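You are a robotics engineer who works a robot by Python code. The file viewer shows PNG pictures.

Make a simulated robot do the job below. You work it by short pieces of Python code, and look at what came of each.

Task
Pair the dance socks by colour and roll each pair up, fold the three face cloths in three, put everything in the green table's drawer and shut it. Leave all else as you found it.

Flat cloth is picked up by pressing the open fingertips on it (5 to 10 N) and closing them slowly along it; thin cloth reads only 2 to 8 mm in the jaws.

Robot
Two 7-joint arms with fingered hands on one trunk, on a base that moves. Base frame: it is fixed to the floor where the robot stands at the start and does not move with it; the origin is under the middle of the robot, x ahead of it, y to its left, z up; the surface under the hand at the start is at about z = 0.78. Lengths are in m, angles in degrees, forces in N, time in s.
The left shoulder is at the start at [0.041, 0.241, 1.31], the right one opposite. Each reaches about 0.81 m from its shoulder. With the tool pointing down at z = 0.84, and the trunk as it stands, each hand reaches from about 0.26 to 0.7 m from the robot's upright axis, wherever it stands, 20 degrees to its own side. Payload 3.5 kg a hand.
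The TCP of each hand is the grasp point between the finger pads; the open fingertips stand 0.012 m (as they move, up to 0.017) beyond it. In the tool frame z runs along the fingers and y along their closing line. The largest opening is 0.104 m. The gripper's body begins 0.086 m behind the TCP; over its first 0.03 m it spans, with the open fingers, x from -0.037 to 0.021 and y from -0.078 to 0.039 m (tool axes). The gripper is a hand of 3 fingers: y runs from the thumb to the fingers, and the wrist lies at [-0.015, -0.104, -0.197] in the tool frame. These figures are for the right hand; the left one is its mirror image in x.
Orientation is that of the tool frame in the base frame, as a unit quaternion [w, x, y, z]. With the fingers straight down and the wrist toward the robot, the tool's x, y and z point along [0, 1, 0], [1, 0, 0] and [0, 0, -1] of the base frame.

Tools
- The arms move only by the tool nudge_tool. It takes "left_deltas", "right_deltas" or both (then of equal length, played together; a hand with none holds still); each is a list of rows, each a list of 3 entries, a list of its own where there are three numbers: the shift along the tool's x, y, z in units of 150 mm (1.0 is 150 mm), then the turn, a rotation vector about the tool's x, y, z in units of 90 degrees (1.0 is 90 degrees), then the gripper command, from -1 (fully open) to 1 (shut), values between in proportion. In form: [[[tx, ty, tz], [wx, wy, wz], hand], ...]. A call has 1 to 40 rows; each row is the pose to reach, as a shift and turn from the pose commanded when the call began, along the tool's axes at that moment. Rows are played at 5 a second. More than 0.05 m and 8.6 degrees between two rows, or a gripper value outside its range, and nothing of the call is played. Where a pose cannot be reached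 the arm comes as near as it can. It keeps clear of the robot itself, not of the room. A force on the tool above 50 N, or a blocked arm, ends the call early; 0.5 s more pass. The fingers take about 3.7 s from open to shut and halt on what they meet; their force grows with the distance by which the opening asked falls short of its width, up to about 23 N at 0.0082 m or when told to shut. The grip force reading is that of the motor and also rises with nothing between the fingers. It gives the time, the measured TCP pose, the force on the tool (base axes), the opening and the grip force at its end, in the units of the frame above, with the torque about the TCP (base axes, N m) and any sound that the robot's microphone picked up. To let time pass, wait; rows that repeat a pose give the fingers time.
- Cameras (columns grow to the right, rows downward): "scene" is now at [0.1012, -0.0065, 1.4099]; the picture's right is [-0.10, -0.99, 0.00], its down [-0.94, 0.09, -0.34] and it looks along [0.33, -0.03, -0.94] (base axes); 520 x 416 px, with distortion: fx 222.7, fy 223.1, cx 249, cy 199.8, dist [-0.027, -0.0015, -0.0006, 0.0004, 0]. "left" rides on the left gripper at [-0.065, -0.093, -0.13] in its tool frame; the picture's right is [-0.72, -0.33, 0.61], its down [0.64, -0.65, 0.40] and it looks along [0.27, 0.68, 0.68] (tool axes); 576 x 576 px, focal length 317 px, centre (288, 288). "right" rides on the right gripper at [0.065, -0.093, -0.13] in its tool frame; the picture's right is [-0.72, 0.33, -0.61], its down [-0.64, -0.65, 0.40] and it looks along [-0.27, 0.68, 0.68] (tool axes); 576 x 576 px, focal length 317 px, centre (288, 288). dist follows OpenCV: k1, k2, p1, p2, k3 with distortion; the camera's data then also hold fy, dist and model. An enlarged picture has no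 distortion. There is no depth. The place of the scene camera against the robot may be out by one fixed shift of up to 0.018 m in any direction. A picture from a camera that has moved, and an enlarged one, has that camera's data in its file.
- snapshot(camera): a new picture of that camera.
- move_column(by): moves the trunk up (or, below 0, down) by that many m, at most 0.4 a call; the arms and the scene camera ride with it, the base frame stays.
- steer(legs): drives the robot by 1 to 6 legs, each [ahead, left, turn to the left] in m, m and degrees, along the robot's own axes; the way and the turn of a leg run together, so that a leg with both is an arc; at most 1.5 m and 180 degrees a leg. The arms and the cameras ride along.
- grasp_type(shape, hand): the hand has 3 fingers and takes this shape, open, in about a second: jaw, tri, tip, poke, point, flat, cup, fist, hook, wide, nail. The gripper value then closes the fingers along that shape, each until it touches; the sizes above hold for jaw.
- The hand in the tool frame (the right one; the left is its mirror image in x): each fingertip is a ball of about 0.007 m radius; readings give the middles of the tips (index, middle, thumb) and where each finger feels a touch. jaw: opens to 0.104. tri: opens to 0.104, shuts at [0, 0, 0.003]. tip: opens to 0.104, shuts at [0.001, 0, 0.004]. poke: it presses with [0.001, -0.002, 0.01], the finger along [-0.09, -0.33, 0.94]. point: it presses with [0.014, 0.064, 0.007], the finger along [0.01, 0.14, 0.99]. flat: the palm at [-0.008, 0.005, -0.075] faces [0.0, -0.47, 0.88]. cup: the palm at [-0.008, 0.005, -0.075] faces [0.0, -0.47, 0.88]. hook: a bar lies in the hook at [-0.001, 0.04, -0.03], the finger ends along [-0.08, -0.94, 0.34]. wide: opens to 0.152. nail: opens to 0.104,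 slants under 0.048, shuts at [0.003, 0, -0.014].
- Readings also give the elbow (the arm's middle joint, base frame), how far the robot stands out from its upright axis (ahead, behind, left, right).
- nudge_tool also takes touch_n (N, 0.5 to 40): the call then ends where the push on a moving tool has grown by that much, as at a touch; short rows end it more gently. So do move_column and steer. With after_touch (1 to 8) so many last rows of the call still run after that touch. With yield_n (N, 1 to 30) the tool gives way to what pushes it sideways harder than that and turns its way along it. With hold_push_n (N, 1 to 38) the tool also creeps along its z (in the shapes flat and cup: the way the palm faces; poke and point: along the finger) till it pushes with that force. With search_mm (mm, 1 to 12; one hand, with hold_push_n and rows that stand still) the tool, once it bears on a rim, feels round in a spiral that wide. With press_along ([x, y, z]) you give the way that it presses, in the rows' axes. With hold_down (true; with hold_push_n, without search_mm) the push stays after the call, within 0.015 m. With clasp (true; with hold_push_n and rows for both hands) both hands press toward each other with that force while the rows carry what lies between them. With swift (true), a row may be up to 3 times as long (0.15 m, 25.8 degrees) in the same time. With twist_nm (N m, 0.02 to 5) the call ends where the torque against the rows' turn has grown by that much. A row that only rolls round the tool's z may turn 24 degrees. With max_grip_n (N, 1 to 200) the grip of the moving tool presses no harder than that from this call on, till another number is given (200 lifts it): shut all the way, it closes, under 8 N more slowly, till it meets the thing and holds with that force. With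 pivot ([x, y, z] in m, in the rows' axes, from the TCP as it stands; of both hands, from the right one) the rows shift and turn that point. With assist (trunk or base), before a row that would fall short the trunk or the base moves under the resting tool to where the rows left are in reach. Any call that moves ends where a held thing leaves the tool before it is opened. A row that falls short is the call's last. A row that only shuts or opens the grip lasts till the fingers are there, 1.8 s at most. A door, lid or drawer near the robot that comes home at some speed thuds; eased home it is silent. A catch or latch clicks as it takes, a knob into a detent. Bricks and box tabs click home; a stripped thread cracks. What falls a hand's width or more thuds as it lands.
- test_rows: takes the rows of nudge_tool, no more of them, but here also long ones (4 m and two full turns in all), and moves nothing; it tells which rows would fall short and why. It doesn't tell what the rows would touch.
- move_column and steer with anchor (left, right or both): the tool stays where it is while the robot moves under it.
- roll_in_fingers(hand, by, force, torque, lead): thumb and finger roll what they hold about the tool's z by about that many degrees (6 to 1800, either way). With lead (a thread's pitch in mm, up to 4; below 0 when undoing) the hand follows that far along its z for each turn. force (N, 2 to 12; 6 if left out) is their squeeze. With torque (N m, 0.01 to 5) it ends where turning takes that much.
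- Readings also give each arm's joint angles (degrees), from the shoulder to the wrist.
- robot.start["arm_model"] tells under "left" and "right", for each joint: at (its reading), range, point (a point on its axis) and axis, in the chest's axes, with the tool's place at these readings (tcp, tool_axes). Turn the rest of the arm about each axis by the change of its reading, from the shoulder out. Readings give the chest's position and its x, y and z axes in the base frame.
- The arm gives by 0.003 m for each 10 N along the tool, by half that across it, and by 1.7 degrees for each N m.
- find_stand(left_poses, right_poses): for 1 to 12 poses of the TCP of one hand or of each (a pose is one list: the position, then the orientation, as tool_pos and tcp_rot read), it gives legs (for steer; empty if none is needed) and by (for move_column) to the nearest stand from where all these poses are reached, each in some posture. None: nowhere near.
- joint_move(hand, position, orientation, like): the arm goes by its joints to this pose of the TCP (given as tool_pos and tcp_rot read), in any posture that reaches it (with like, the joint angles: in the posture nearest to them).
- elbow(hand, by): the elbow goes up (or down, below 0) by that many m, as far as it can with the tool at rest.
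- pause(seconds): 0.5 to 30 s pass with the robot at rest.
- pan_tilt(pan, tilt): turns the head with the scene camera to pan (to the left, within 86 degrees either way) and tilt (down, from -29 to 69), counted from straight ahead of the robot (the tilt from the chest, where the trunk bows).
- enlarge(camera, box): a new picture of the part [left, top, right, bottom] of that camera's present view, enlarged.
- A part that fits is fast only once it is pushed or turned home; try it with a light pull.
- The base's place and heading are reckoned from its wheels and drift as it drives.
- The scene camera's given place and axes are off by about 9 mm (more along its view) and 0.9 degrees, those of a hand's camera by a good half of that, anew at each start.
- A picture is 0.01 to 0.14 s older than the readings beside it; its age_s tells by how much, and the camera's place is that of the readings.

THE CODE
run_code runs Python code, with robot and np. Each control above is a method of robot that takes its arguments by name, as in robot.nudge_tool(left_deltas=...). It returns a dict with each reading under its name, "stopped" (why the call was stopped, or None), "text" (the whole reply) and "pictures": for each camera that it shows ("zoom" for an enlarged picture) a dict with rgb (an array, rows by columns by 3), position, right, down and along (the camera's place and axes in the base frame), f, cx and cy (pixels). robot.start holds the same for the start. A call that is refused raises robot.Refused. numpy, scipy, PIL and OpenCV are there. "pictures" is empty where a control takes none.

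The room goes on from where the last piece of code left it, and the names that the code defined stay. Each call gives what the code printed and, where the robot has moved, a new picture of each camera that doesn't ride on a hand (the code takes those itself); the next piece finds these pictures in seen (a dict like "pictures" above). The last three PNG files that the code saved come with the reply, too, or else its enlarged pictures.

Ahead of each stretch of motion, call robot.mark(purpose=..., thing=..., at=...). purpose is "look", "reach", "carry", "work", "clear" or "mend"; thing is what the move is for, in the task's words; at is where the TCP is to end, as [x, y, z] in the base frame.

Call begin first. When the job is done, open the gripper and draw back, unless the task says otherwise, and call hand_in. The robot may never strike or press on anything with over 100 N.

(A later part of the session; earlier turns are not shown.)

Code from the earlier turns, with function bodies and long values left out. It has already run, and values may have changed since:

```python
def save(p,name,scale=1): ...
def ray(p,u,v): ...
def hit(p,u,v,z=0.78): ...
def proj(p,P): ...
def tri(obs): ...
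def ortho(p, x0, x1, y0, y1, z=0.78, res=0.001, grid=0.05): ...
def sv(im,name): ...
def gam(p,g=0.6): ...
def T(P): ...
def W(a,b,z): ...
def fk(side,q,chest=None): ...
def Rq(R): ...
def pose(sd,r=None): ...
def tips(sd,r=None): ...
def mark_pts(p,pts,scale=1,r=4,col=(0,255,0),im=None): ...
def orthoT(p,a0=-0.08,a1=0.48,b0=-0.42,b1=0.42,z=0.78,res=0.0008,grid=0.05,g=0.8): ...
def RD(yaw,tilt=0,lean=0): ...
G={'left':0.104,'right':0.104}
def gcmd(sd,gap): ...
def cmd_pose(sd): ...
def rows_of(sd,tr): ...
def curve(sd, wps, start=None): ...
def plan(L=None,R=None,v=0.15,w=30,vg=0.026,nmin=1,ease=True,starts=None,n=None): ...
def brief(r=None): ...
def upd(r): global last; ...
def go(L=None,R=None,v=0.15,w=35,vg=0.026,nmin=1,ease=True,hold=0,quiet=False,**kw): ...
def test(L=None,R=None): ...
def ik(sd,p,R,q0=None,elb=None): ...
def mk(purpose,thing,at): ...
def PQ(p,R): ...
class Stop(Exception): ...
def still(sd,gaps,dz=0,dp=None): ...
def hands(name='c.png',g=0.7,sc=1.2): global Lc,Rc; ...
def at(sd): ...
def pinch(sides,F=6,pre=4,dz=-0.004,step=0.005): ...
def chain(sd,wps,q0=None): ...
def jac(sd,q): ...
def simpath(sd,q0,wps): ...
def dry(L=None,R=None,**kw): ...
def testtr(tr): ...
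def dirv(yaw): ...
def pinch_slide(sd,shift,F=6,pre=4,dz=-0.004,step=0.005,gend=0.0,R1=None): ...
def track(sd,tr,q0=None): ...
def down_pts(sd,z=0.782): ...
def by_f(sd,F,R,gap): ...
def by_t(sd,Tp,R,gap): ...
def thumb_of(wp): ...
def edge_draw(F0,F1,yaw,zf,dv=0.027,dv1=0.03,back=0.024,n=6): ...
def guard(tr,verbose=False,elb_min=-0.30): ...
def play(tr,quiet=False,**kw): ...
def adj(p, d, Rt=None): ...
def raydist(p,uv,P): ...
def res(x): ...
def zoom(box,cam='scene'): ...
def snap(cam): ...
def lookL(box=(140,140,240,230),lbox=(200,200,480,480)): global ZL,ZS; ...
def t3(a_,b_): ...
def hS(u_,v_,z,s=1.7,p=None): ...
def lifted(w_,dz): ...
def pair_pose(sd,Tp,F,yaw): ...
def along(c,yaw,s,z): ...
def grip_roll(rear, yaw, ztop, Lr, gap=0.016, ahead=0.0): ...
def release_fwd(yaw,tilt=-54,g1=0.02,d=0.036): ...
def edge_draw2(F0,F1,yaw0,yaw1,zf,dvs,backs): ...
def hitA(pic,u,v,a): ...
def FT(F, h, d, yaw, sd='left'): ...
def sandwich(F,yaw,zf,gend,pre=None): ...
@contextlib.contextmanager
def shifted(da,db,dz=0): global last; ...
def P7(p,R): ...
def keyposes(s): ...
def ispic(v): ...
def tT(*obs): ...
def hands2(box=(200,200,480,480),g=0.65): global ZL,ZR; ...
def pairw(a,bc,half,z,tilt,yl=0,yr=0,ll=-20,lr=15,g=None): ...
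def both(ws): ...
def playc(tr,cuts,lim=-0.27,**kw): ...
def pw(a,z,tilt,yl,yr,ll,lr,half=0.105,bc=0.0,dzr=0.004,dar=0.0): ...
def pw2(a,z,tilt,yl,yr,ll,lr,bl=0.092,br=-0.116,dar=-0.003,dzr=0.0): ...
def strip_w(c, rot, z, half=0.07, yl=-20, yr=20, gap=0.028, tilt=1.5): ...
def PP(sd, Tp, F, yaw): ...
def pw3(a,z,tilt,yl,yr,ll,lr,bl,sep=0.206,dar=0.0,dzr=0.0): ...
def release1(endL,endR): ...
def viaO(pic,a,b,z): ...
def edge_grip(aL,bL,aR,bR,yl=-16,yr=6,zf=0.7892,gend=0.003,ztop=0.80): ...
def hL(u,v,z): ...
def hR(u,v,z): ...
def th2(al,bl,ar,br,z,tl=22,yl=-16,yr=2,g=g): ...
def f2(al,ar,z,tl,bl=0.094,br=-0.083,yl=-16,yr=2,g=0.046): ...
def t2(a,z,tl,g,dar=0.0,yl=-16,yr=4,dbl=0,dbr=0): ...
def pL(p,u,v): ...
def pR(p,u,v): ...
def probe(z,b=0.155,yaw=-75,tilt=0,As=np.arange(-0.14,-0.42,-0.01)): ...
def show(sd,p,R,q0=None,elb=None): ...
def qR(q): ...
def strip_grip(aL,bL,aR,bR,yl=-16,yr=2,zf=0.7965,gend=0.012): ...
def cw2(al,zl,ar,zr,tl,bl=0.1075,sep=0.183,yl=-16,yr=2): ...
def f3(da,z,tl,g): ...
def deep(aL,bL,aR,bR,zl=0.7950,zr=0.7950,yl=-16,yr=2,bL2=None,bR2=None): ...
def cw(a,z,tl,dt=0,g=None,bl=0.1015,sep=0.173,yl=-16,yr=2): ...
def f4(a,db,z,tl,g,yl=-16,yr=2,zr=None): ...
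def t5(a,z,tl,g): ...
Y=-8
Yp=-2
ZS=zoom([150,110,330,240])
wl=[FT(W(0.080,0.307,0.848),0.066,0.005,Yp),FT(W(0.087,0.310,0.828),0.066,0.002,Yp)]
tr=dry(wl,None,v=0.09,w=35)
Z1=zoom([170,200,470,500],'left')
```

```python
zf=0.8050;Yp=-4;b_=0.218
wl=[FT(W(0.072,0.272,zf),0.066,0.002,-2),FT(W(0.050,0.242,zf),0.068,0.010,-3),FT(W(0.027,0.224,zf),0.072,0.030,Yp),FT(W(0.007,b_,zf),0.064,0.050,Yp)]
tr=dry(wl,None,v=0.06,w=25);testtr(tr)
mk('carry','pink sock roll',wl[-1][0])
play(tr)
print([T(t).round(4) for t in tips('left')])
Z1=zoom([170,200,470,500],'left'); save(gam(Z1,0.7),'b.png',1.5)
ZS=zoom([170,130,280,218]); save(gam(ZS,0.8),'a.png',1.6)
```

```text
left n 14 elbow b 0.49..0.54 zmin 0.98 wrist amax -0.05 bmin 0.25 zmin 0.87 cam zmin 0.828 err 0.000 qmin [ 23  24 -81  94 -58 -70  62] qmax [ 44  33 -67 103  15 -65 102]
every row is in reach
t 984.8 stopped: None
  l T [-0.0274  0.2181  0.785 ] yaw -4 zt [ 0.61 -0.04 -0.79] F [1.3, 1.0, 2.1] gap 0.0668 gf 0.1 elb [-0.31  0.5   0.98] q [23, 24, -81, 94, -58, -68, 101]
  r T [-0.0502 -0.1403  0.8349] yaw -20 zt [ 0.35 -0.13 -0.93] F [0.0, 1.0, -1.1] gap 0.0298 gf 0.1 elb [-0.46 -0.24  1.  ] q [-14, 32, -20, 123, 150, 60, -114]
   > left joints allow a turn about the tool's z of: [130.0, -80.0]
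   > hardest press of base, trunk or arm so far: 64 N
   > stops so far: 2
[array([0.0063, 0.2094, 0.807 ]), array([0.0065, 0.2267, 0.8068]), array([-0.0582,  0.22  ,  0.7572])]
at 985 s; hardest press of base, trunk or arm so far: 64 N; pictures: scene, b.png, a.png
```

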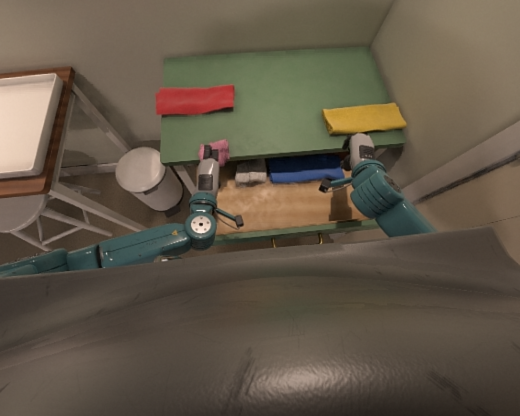

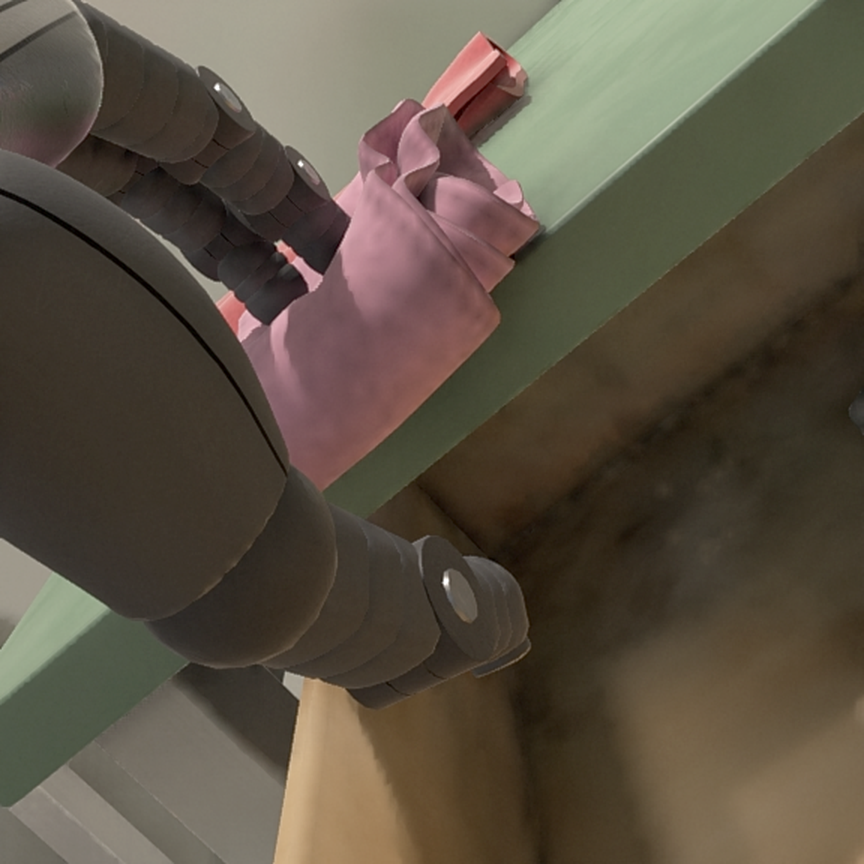

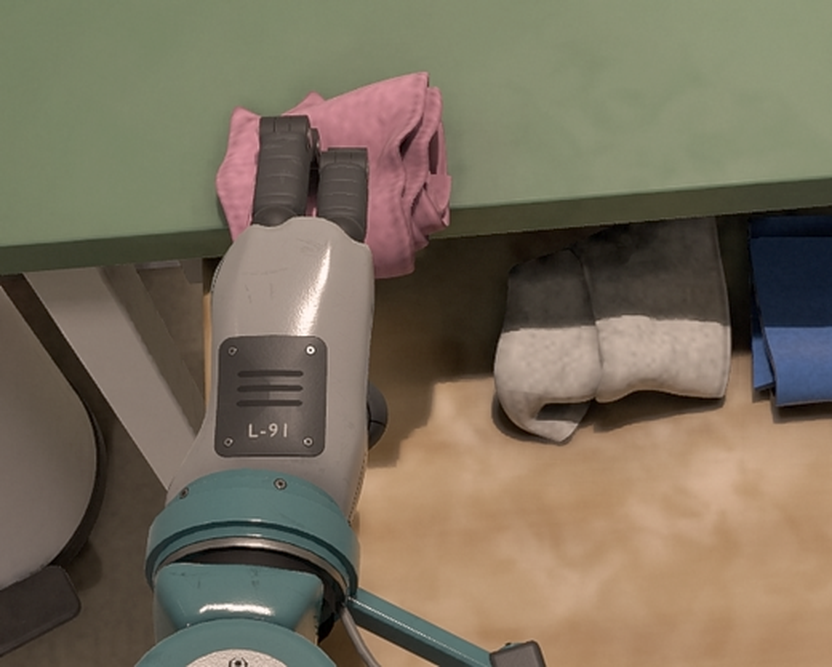

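```python
wl=[FT(W(0.004,b_,zf),0.042,0.046,Yp),FT(W(0.002,b_,zf),0.030,0.036,Yp)]
p,R,g=by_f('left',W(0.0,b_,zf+0.002),RD(Yp,49),0.022);wl.append((p,R,0.0))
tr=dry(wl,None,v=0.06,w=25);tr['left']+=[tr['left'][-1]]*2;testtr(tr)
mk('reach','pink sock roll',wl[-1][0])
play(tr,max_grip_n=7)
print([T(t).round(4) for t in tips('left')])
Z1=zoom([170,200,470,500],'left'); save(gam(Z1,0.7),'b.png',1.5)
ZS=zoom([170,130,280,218]); save(gam(ZS,0.8),'a.png',1.6)
```

```text
left n 14 elbow b 0.48..0.49 zmin 0.97 wrist amax -0.23 bmin 0.25 zmin 0.84 cam zmin 0.802 err 0.000 qmin [ 23  21 -84  84 -73 -71 103] qmax [ 23  24 -81  93 -59 -68 114]
every row is in reach
t 988.4 stopped: None
  l T [-0.0156  0.2182  0.7958] yaw -4 zt [ 0.75 -0.05 -0.66] F [1.0, 1.0, 4.1] gap 0.0105 gf 7.2 elb [-0.31  0.48  0.97] q [23, 22, -82, 87, -72, -70, 112]
  r T [-0.0502 -0.1403  0.835 ] yaw -20 zt [ 0.35 -0.13 -0.93] F [0.2, 1.4, -1.1] gap 0.0298 gf 0.0 elb [-0.46 -0.24  1.  ] q [-14, 32, -20, 123, 150, 60, -114]
   > left_mean force: [0.81, 1.43, 3.55]
   > right_mean force: [0.04, 1.23, -1.04]
   > left joints allow a turn about the tool's z of: [310.0, -80.0]
   > hardest press of base, trunk or arm so far: 64 N
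   > stops so far: 2
[array([-0.0032,  0.2112,  0.8037]), array([-0.0028,  0.228 ,  0.8027]), array([-0.0216,  0.2189,  0.785 ])]
at 989 s; hardest press of base, trunk or arm so far: 64 N; pictures: scene, b.png, a.png
```

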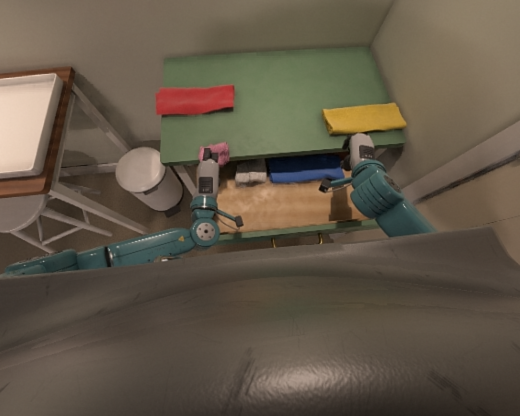

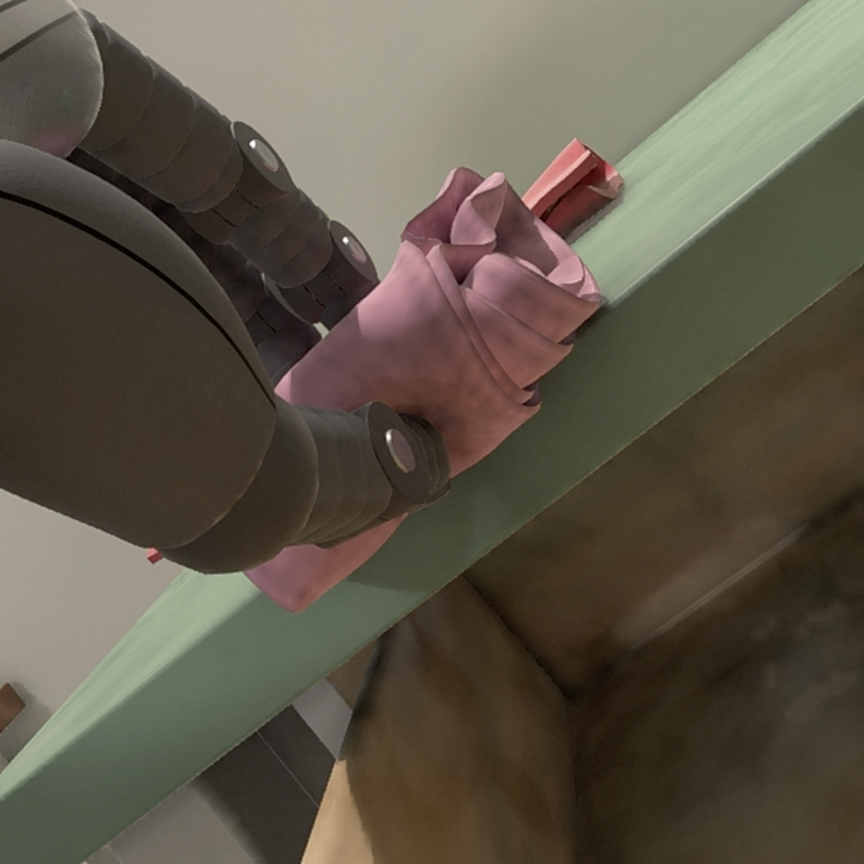

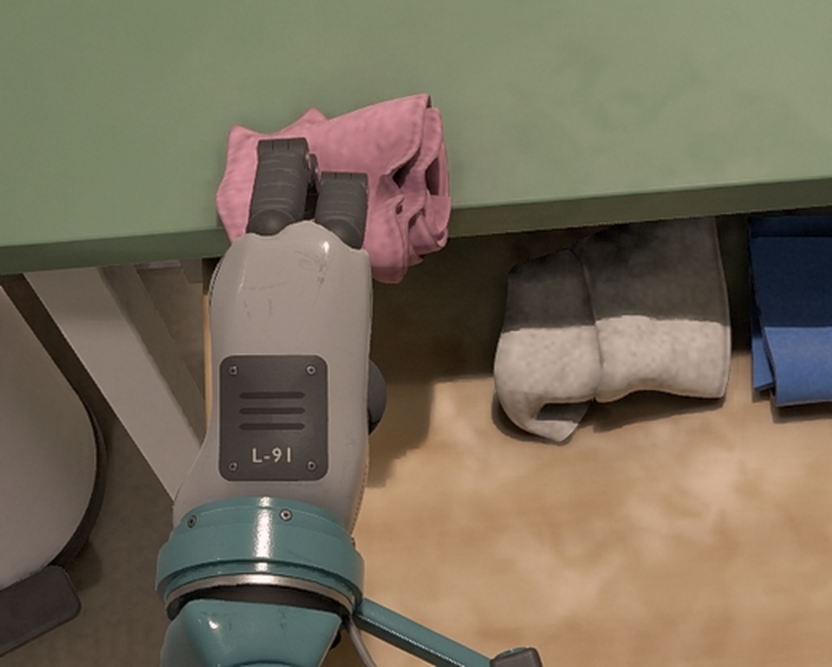

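```python
brief(); print(G)
print([T(t).round(4) for t in tips('left')])
Z1=zoom([170,200,470,500],'left'); save(gam(Z1,0.7),'b.png',1.5)
```

```text
t 988.4 stopped: None
  l T [-0.0156  0.2182  0.7958] yaw -4 zt [ 0.75 -0.05 -0.66] F [1.0, 1.0, 4.1] gap 0.0105 gf 7.2 elb [-0.31  0.48  0.97] q [23, 22, -82, 87, -72, -70, 112]
  r T [-0.0502 -0.1403  0.835 ] yaw -20 zt [ 0.35 -0.13 -0.93] F [0.2, 1.4, -1.1] gap 0.0298 gf 0.0 elb [-0.46 -0.24  1.  ] q [-14, 32, -20, 123, 150, 60, -114]
   > left_mean force: [0.81, 1.43, 3.55]
   > right_mean force: [0.04, 1.23, -1.04]
   > left joints allow a turn about the tool's z of: [310.0, -80.0]
   > hardest press of base, trunk or arm so far: 64 N
   > stops so far: 2
{'left': np.float64(0.0), 'right': np.float64(0.03)}
[array([-0.0032,  0.2112,  0.8037]), array([-0.0028,  0.228 ,  0.8027]), array([-0.0216,  0.2189,  0.785 ])]
at 989 s; hardest press of base, trunk or arm so far: 64 N; pictures: b.png
```

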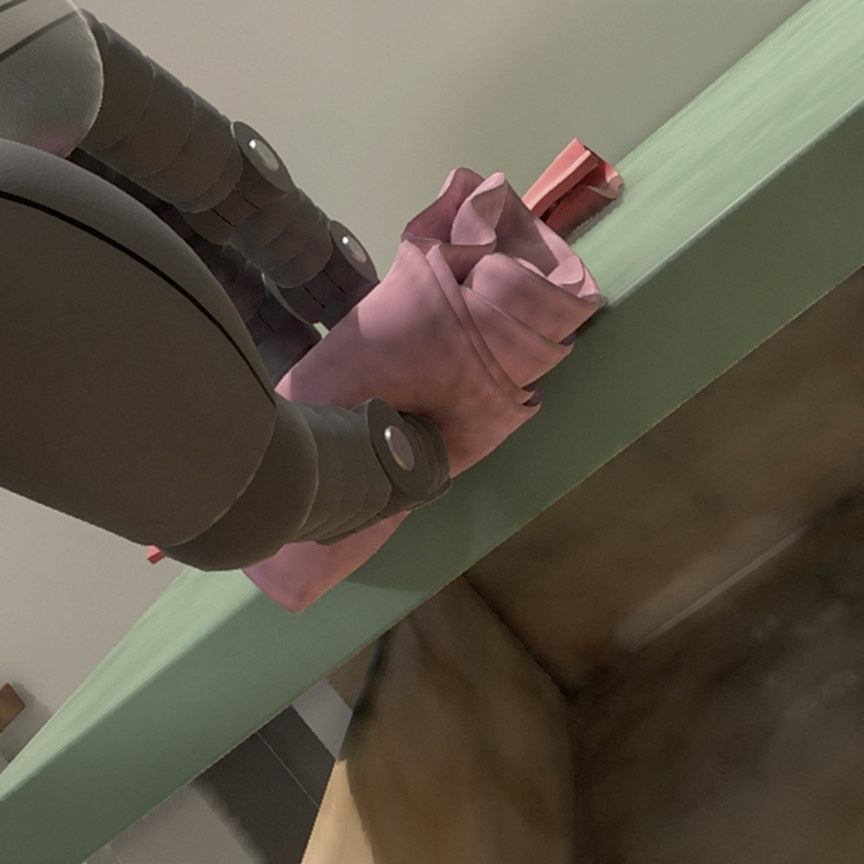

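```python
wl=[(W(-0.028,0.219,0.801),RD(Yp,48),None),(W(-0.052,0.220,0.797),RD(Yp,46),None),(W(-0.060,0.221,0.784),RD(Yp,42),None)]
tr=dry(wl,None,v=0.05,w=25);testtr(tr)
mk('carry','pink sock roll',W(-0.045,0.221,0.70))
play(tr)
print([T(t).round(4) for t in tips('left')])
Z1=zoom([170,220,470,520],'left'); save(gam(Z1,0.7),'b.png',1.5)
ZS=zoom([170,130,280,218]); save(gam(ZS,0.8),'a.png',1.6)
```

```text
left n 7 elbow b 0.49..0.50 zmin 0.97 wrist amax -0.23 bmin 0.25 zmin 0.85 cam zmin 0.813 err 0.000 qmin [ 19  23 -83  88 -72 -72 106] qmax [ 22  25 -82  95 -67 -70 111]
every row is in reach
t 990.3 stopped: None
  l T [-0.0596  0.2211  0.7835] yaw -4 zt [ 0.67 -0.04 -0.75] F [0.8, 1.1, -0.7] gap 0.0082 gf 7.1 elb [-0.33  0.5   0.97] q [19, 25, -83, 95, -66, -71, 105]
  r T [-0.05   -0.1403  0.8349] yaw -20 zt [ 0.35 -0.13 -0.93] F [0.1, 1.4, -0.9] gap 0.0298 gf 0.0 elb [-0.46 -0.24  1.  ] q [-14, 32, -20, 123, 150, 60, -114]
   > left joints allow a turn about the tool's z of: [310.0, -80.0]
   > hardest press of base, trunk or arm so far: 64 N
   > stops so far: 2
[array([-0.0477,  0.2139,  0.7896]), array([-0.0475,  0.2313,  0.7886]), array([-0.0669,  0.2219,  0.7736])]
at 991 s; hardest press of base, trunk or arm so far: 64 N; pictures: scene, b.png, a.png
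```

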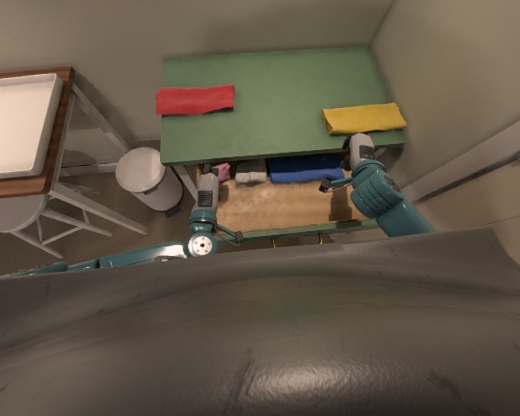

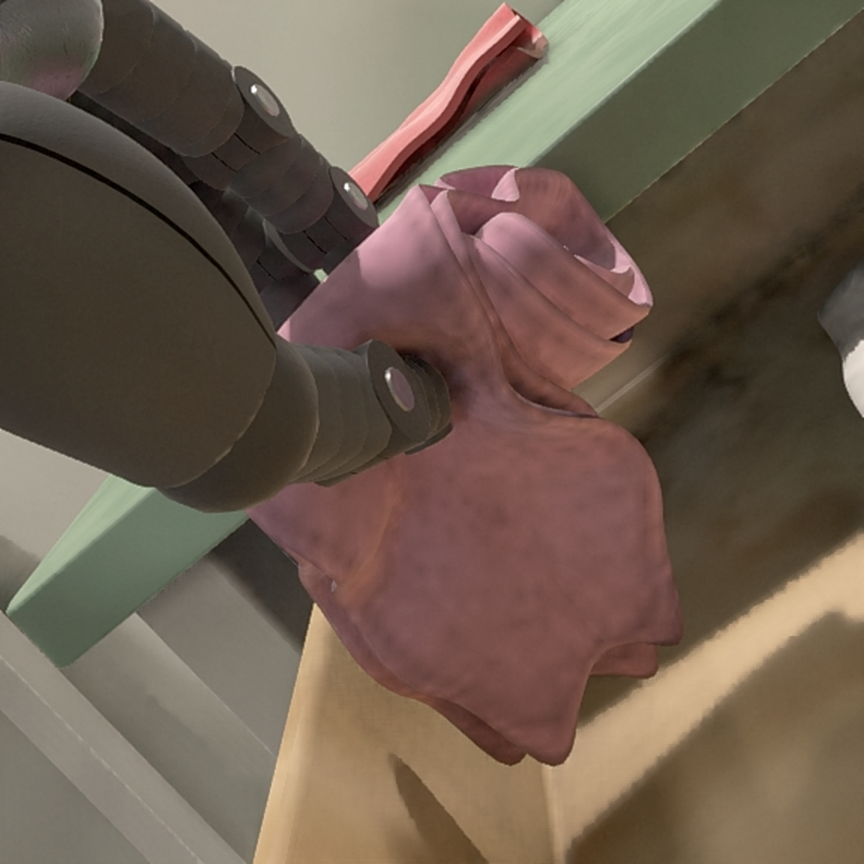

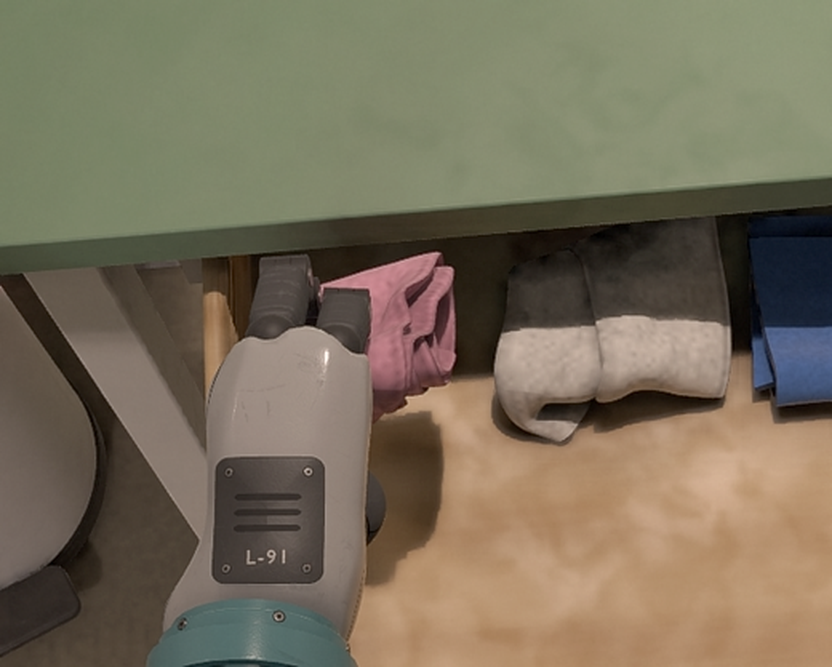

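```python
for a_ in(-0.055,-0.065): print([hitA(Z1,u/1.5,v/1.5,a_).round(3).tolist() for u,v in [(550,765),(680,640),(640,450)]])
wl=[(W(-0.055,0.220,0.768),RD(Yp,38),None),(W(-0.055,0.219,0.752),RD(Yp,34),None),(W(-0.068,0.219,0.738),RD(Yp,29),None)]
tr=dry(wl,None,v=0.05,w=25);testtr(tr)
play(tr)
print([T(t).round(4) for t in tips('left')])
Z1=zoom([170,240,470,540],'left'); save(gam(Z1,0.6),'b.png',1.5)
```

```text
[[-0.055, 0.256, 0.691], [-0.055, 0.218, 0.698], [-0.055, 0.198, 0.733]]
[[-0.065, 0.251, 0.699], [-0.065, 0.215, 0.705], [-0.065, 0.197, 0.738]]
left n 7 elbow b 0.49..0.50 zmin 0.97 wrist amax -0.25 bmin 0.25 zmin 0.86 cam zmin 0.806 err 0.000 qmin [ 19  24 -83  92 -65 -71 100] qmax [ 20  25 -82  94 -53 -66 105]
every row is in reach
t 993.3 stopped: None
  l T [-0.0684  0.2182  0.7382] yaw -4 zt [ 0.48 -0.04 -0.88] F [0.3, 1.3, 0.0] gap 0.0082 gf 7.2 elb [-0.33  0.49  0.97] q [19, 24, -81, 93, -53, -66, 100]
  r T [-0.0501 -0.1402  0.8349] yaw -20 zt [ 0.35 -0.13 -0.93] F [0.1, 1.4, -1.2] gap 0.0298 gf 0.1 elb [-0.46 -0.24  1.  ] q [-14, 32, -20, 123, 150, 60, -114]
   > left joints allow a turn about the tool's z of: [120.0, -70.0]
   > hardest press of base, trunk or arm so far: 64 N
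   > stops so far: 2
[array([-0.0567,  0.2113,  0.7405]), array([-0.0555,  0.2284,  0.7405]), array([-0.0777,  0.219 ,  0.7302])]
at 993 s; hardest press of base, trunk or arm so far: 64 N; pictures: scene, b.png
```

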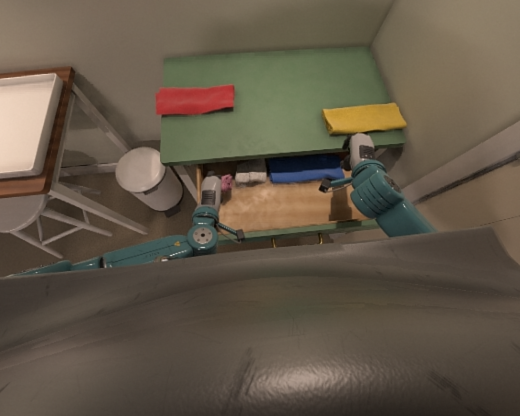

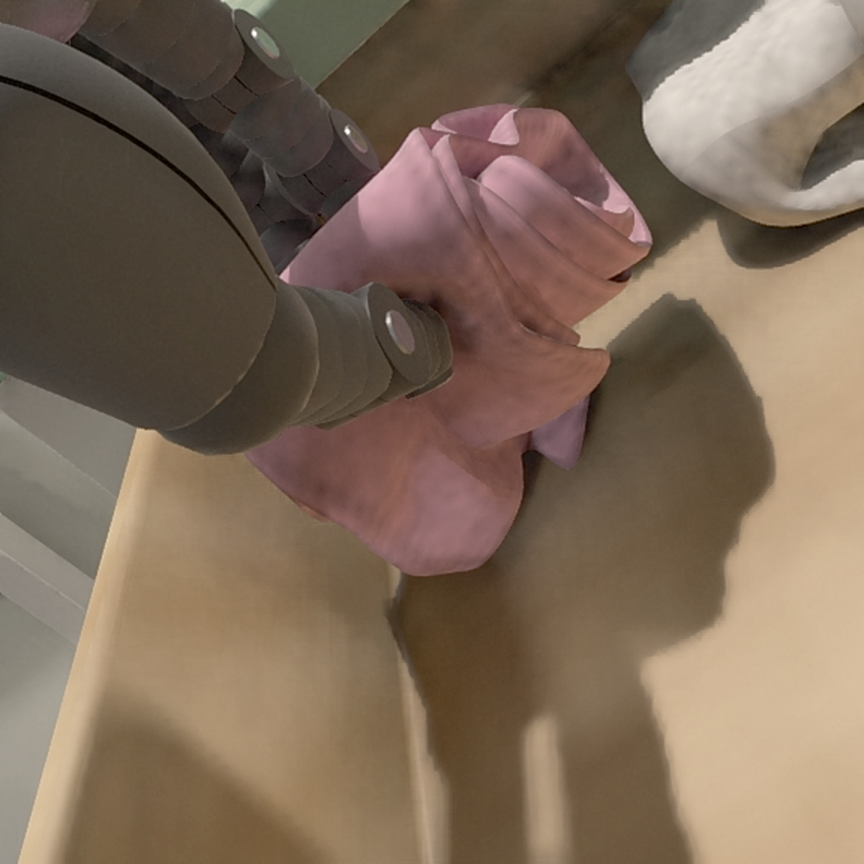

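```python
wl=[(W(-0.090,0.219,0.729),RD(Yp,23),None),(W(-0.106,0.219,0.717),RD(Yp,18),None),(W(-0.112,0.219,0.706),RD(Yp,14),None)]
tr=dry(wl,None,v=0.05,w=25);testtr(tr)
play(tr)
print([T(t).round(4) for t in tips('left')])
Z1=zoom([170,220,470,520],'left'); save(gam(Z1,0.6),'b.png',1.5)
ZS=zoom([170,140,280,228]); save(gam(ZS,0.8),'a.png',1.6)
```

```text
left n 7 elbow b 0.49..0.50 zmin 0.97 wrist amax -0.26 bmin 0.24 zmin 0.86 cam zmin 0.809 err 0.000 qmin [ 18  24 -81  94 -52 -67  91] qmax [ 19  25 -80  97 -36 -66  99]
every row is in reach
t 997.3 stopped: None
  l T [-0.112   0.2203  0.7063] yaw -4 zt [ 0.24 -0.01 -0.97] F [0.4, 0.9, 2.7] gap 0.008 gf 6.9 elb [-0.33  0.5   0.97] q [18, 25, -80, 96, -36, -67, 91]
  r T [-0.0501 -0.1402  0.8349] yaw -20 zt [ 0.35 -0.13 -0.93] F [0.0, 1.4, -0.9] gap 0.0298 gf 0.0 elb [-0.46 -0.24  1.  ] q [-14, 32, -20, 123, 150, 60, -114]
   > left joints allow a turn about the tool's z of: [110.0, -70.0]
   > hardest press of base, trunk or arm so far: 64 N
   > stops so far: 2
[array([-0.1001,  0.2134,  0.7053]), array([-0.0997,  0.2311,  0.7057]), array([-0.1236,  0.2211,  0.7005])]
at 998 s; hardest press of base, trunk or arm so far: 64 N; pictures: scene, b.png, a.png
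```

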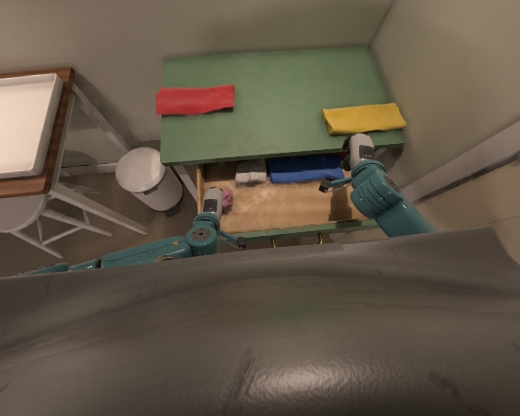

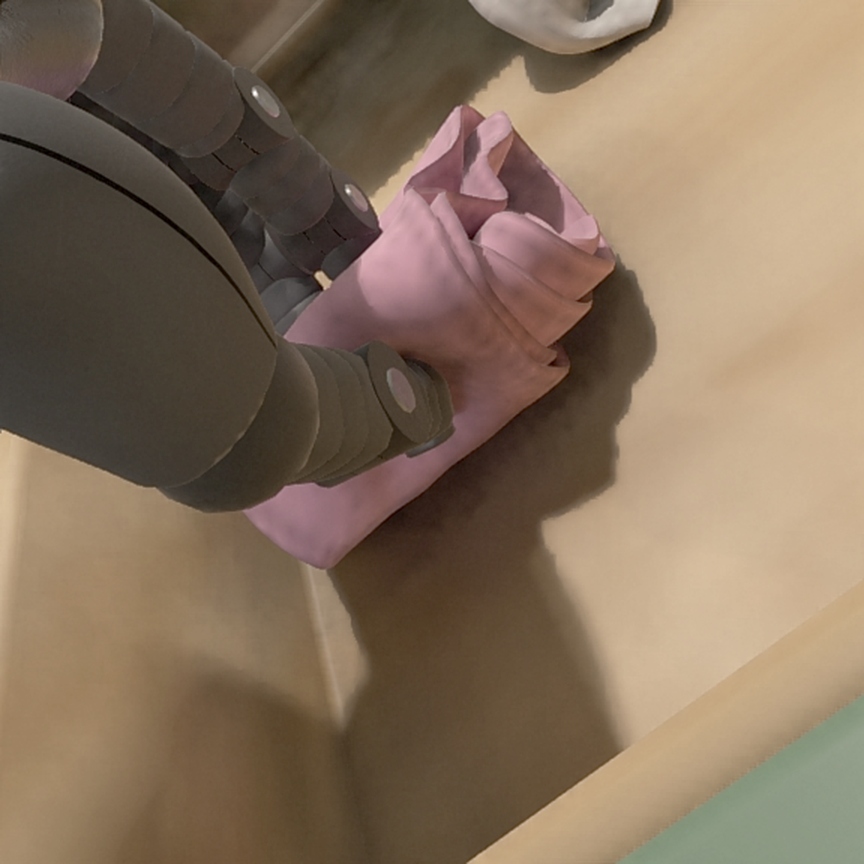

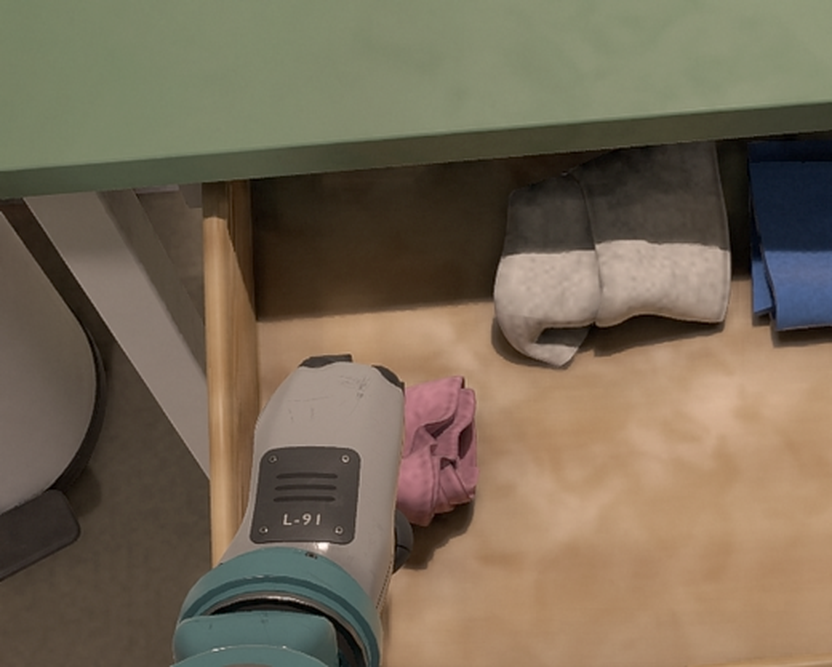

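```python
wl=[by_f('left',W(-0.098,0.222,0.7042),RD(Yp,11),0.022),by_f('left',W(-0.096,0.222,0.7025),RD(Yp,8),0.040)]
tr=dry(wl,None,v=0.05,w=25);testtr(tr)
play(tr)
print([T(t).round(4) for t in tips('left')])
Z1=zoom([170,220,470,520],'left'); save(gam(Z1,0.6),'b.png',1.5)
```

```text
left n 9 elbow b 0.50..0.50 zmin 0.97 wrist amax -0.25 bmin 0.24 zmin 0.87 cam zmin 0.809 err 0.000 qmin [ 18  25 -80  96 -36 -67  87] qmax [ 19  25 -80  98 -28 -67  91]
every row is in reach
t 1002.2 stopped: None
  l T [-0.1238  0.2215  0.7032] yaw -4 zt [ 0.14 -0.02 -0.99] F [0.0, 0.5, 1.6] gap 0.0439 gf 0.1 elb [-0.33  0.5   0.98] q [19, 26, -79, 99, -28, -67, 87]
  r T [-0.0502 -0.1403  0.8349] yaw -20 zt [ 0.35 -0.13 -0.93] F [0.3, 1.3, -0.9] gap 0.0298 gf 0.0 elb [-0.46 -0.24  1.  ] q [-14, 32, -20, 123, 150, 60, -114]
   > left joints allow a turn about the tool's z of: [110.0, -70.0]
   > hardest press of base, trunk or arm so far: 64 N
   > stops so far: 2
[array([-0.093 ,  0.2132,  0.7042]), array([-0.0915,  0.2306,  0.7032]), array([-0.1515,  0.2232,  0.6959])]
at 1002 s; hardest press of base, trunk or arm so far: 64 N; pictures: scene, b.png
```

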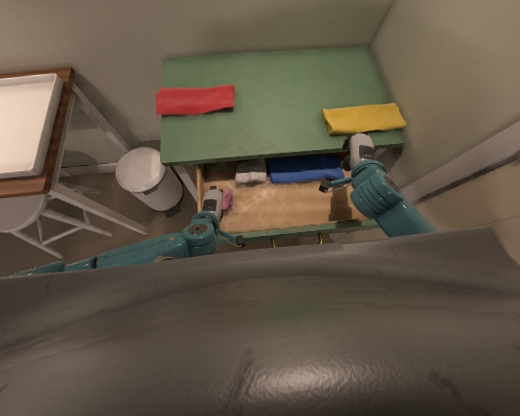

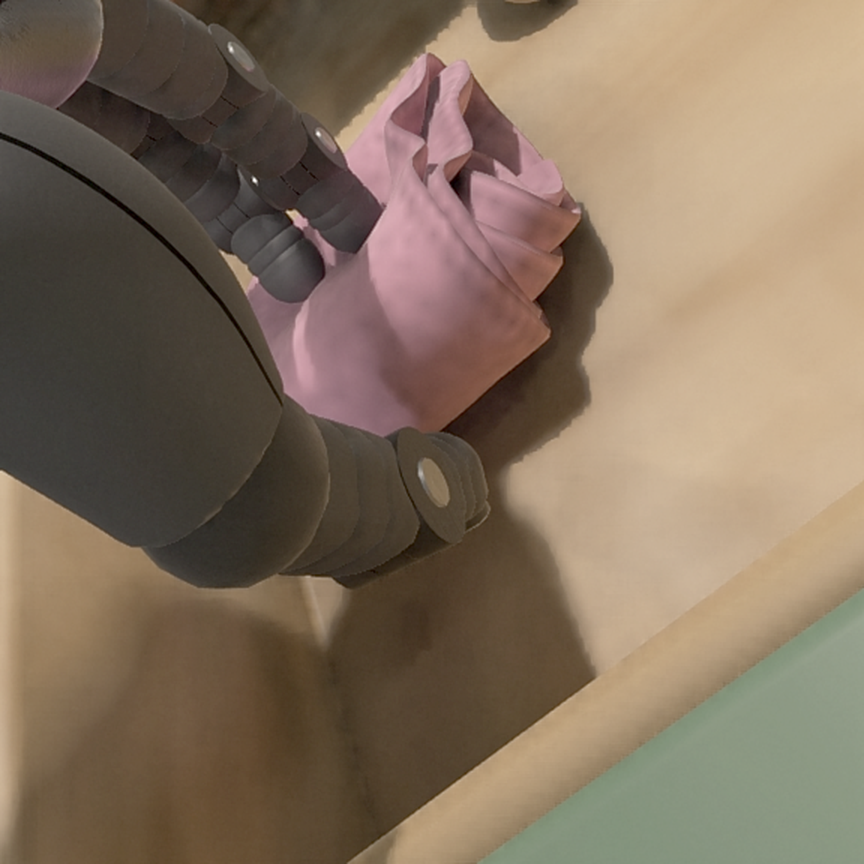

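```python
zz=0.7005
wl=[by_f('left',W(-0.088,0.222,zz),RD(Yp,8),0.040),by_f('left',W(-0.050,0.222,zz),RD(Yp,11),0.036),by_f('left',W(-0.015,0.222,zz),RD(Yp,15),0.032)]
tr=dry(wl,None,v=0.06,w=25);testtr(tr)
play(tr)
print([T(t).round(4) for t in tips('left')])
Z1=zoom([170,200,470,500],'left'); save(gam(Z1,0.55),'b.png',1.5)
ZS=zoom([170,130,280,218]); save(gam(ZS,0.7),'a.png',1.6)
```

```text
left n 9 elbow b 0.48..0.50 zmin 0.97 wrist amax -0.19 bmin 0.25 zmin 0.86 cam zmin 0.800 err 0.000 qmin [ 19  21 -79  85 -31 -66  86] qmax [ 25  25 -77  98 -28 -58  90]
every row is in reach
t 1004.6 stopped: None
  l T [-0.0387  0.222   0.6974] yaw -4 zt [ 0.25 -0.02 -0.97] F [-0.9, 0.3, 1.9] gap 0.033 gf 0.2 elb [-0.3   0.48  0.98] q [25, 21, -77, 85, -31, -58, 90]
  r T [-0.0502 -0.1403  0.8349] yaw -20 zt [ 0.35 -0.13 -0.93] F [0.3, 1.5, -0.6] gap 0.0298 gf 0.1 elb [-0.46 -0.24  1.  ] q [-14, 32, -20, 123, 150, 60, -114]
   > left joints allow a turn about the tool's z of: [340.0, -70.0]
   > hardest press of base, trunk or arm so far: 64 N
   > stops so far: 2
[array([-0.0157,  0.2139,  0.6993]), array([-0.0151,  0.2316,  0.6991]), array([-0.0611,  0.2239,  0.6885])]
at 1005 s; hardest press of base, trunk or arm so far: 64 N; pictures: scene, b.png, a.png
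```

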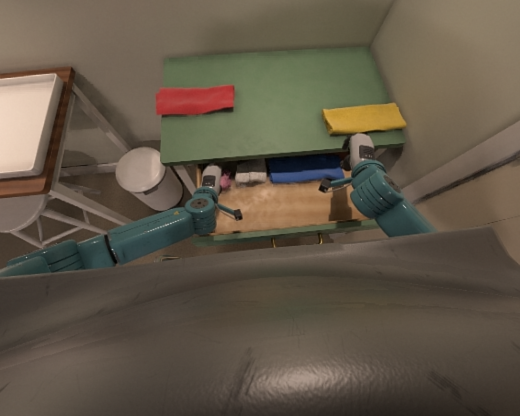

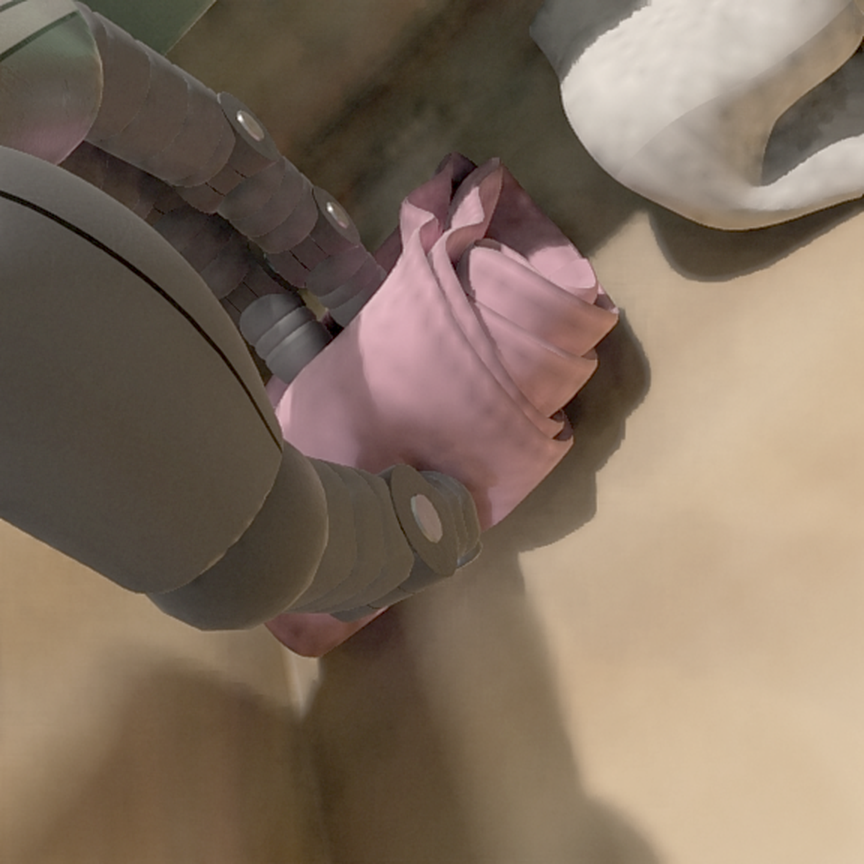

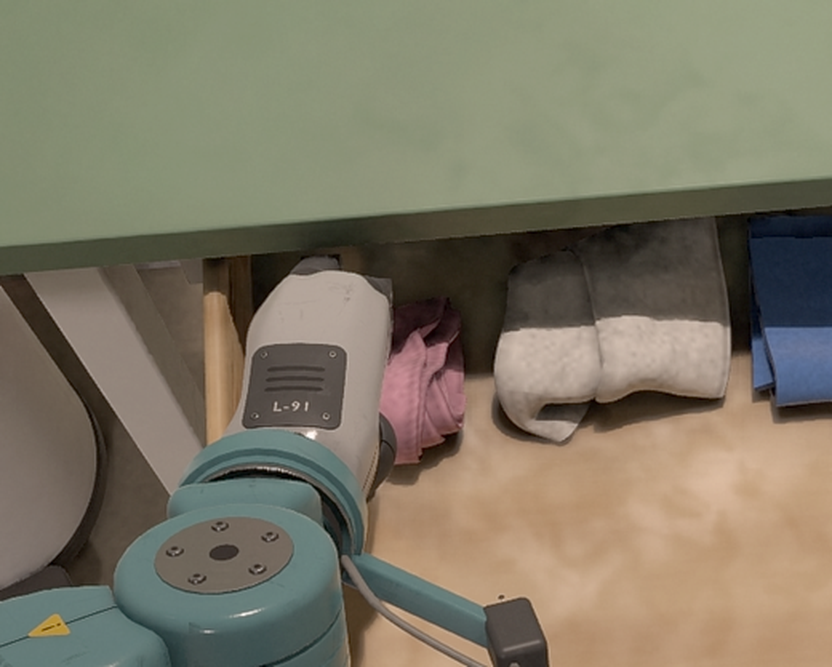

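```python
wl=[(W(-0.041,0.222,0.708),RD(Yp,21),0.036),(W(-0.047,0.222,0.726),RD(Yp,27),0.036),(W(-0.075,0.221,0.752),RD(Yp,26),0.030)]
tr=dry(wl,None,v=0.06,w=25);testtr(tr)
mk('clear','pink sock roll',wl[-1][0])
play(tr)
Z1=zoom([220,200,560,540],'left'); save(gam(Z1,0.55),'b.png',1.5)
ZS=zoom([170,130,300,234]); save(gam(ZS,0.7),'a.png',1.6)
```

```text
left n 8 elbow b 0.48..0.50 zmin 0.97 wrist amax -0.19 bmin 0.25 zmin 0.85 cam zmin 0.796 err 0.000 qmin [ 18  21 -79  85 -49 -67  92] qmax [ 24  26 -77  99 -34 -58  99]
every row is in reach
t 1006.7 stopped: None
  l T [-0.0745  0.2208  0.7521] yaw -4 zt [ 0.44 -0.03 -0.9 ] F [0.8, 1.2, -0.7] gap 0.0279 gf 0.0 elb [-0.33  0.5   0.97] q [19, 26, -79, 99, -48, -67, 94]
  r T [-0.0501 -0.1402  0.8349] yaw -20 zt [ 0.35 -0.13 -0.93] F [0.1, 1.4, -1.0] gap 0.0298 gf 0.0 elb [-0.46 -0.24  0.99] q [-14, 32, -20, 123, 150, 60, -114]
   > left joints allow a turn about the tool's z of: [120.0, -70.0]
   > hardest press of base, trunk or arm so far: 64 N
   > stops so far: 2
at 1007 s; hardest press of base, trunk or arm so far: 64 N; pictures: scene, b.png, a.png
```

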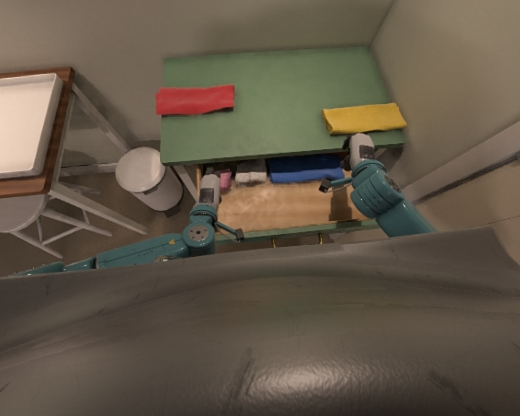

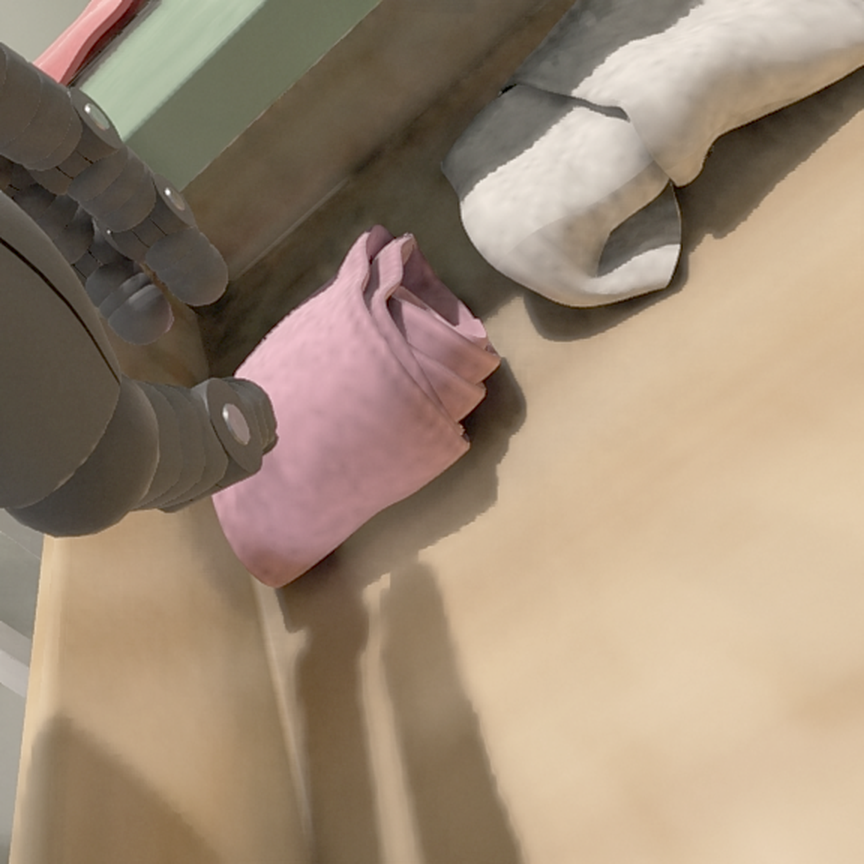

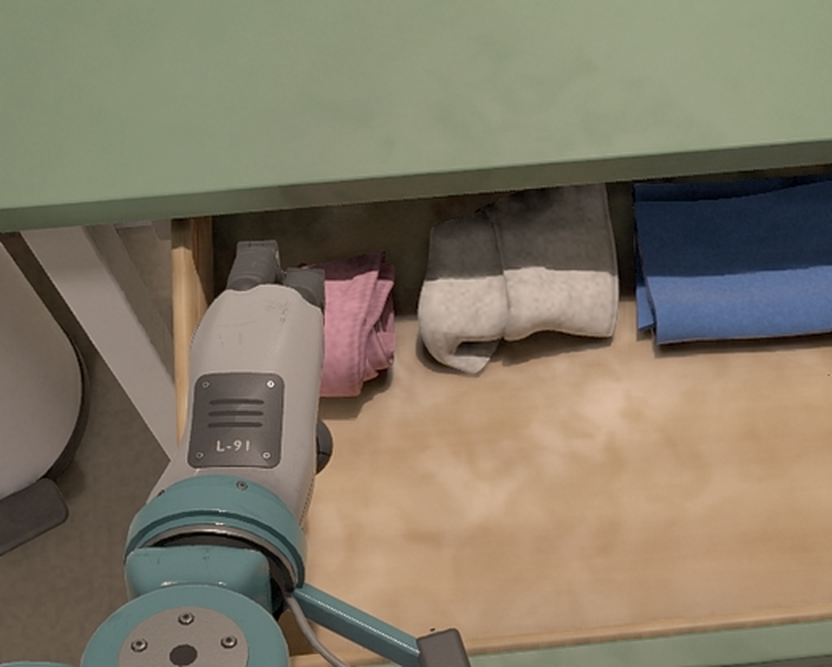

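```python
wl=[(W(-0.104,0.221,0.728),RD(Yp,19),0.010),(W(-0.106,0.221,0.697),RD(Yp,15),0.002),(W(-0.090,0.221,0.690),RD(Yp,16),0.002),(W(-0.056,0.221,0.690),RD(Yp,20),0.002)]
tr=dry(wl,None,v=[0.08,0.08,0.05,0.04],w=25);testtr(tr)
mk('carry','pink sock roll',wl[-1][0])
play(tr)
Z1=zoom([170,200,500,530],'left'); save(gam(Z1,0.55),'b.png',1.5)
ZS=zoom([170,130,300,234]); save(gam(ZS,0.7),'a.png',1.6)
```

```text
left n 13 elbow b 0.48..0.50 zmin 0.97 wrist amax -0.22 bmin 0.25 zmin 0.84 cam zmin 0.780 err 0.000 qmin [ 17  21 -79  83 -47 -68  92] qmax [ 21  26 -78 101 -39 -58  97]
every row is in reach
t 1009.7 stopped: None
  l T [-0.0565  0.2208  0.6896] yaw -4 zt [ 0.34 -0.02 -0.94] F [-0.2, 1.1, -0.2] gap 0.0 gf 6.3 elb [-0.31  0.48  0.97] q [21, 21, -79, 83, -42, -58, 98]
  r T [-0.0501 -0.1402  0.8349] yaw -20 zt [ 0.35 -0.13 -0.93] F [0.5, 1.2, -0.7] gap 0.0298 gf 0.0 elb [-0.46 -0.24  1.  ] q [-14, 32, -20, 123, 150, 60, -114]
   > left joints allow a turn about the tool's z of: [330.0, -60.0]
   > hardest press of base, trunk or arm so far: 64 N
   > stops so far: 2
at 1010 s; hardest press of base, trunk or arm so far: 64 N; pictures: scene, b.png, a.png
```

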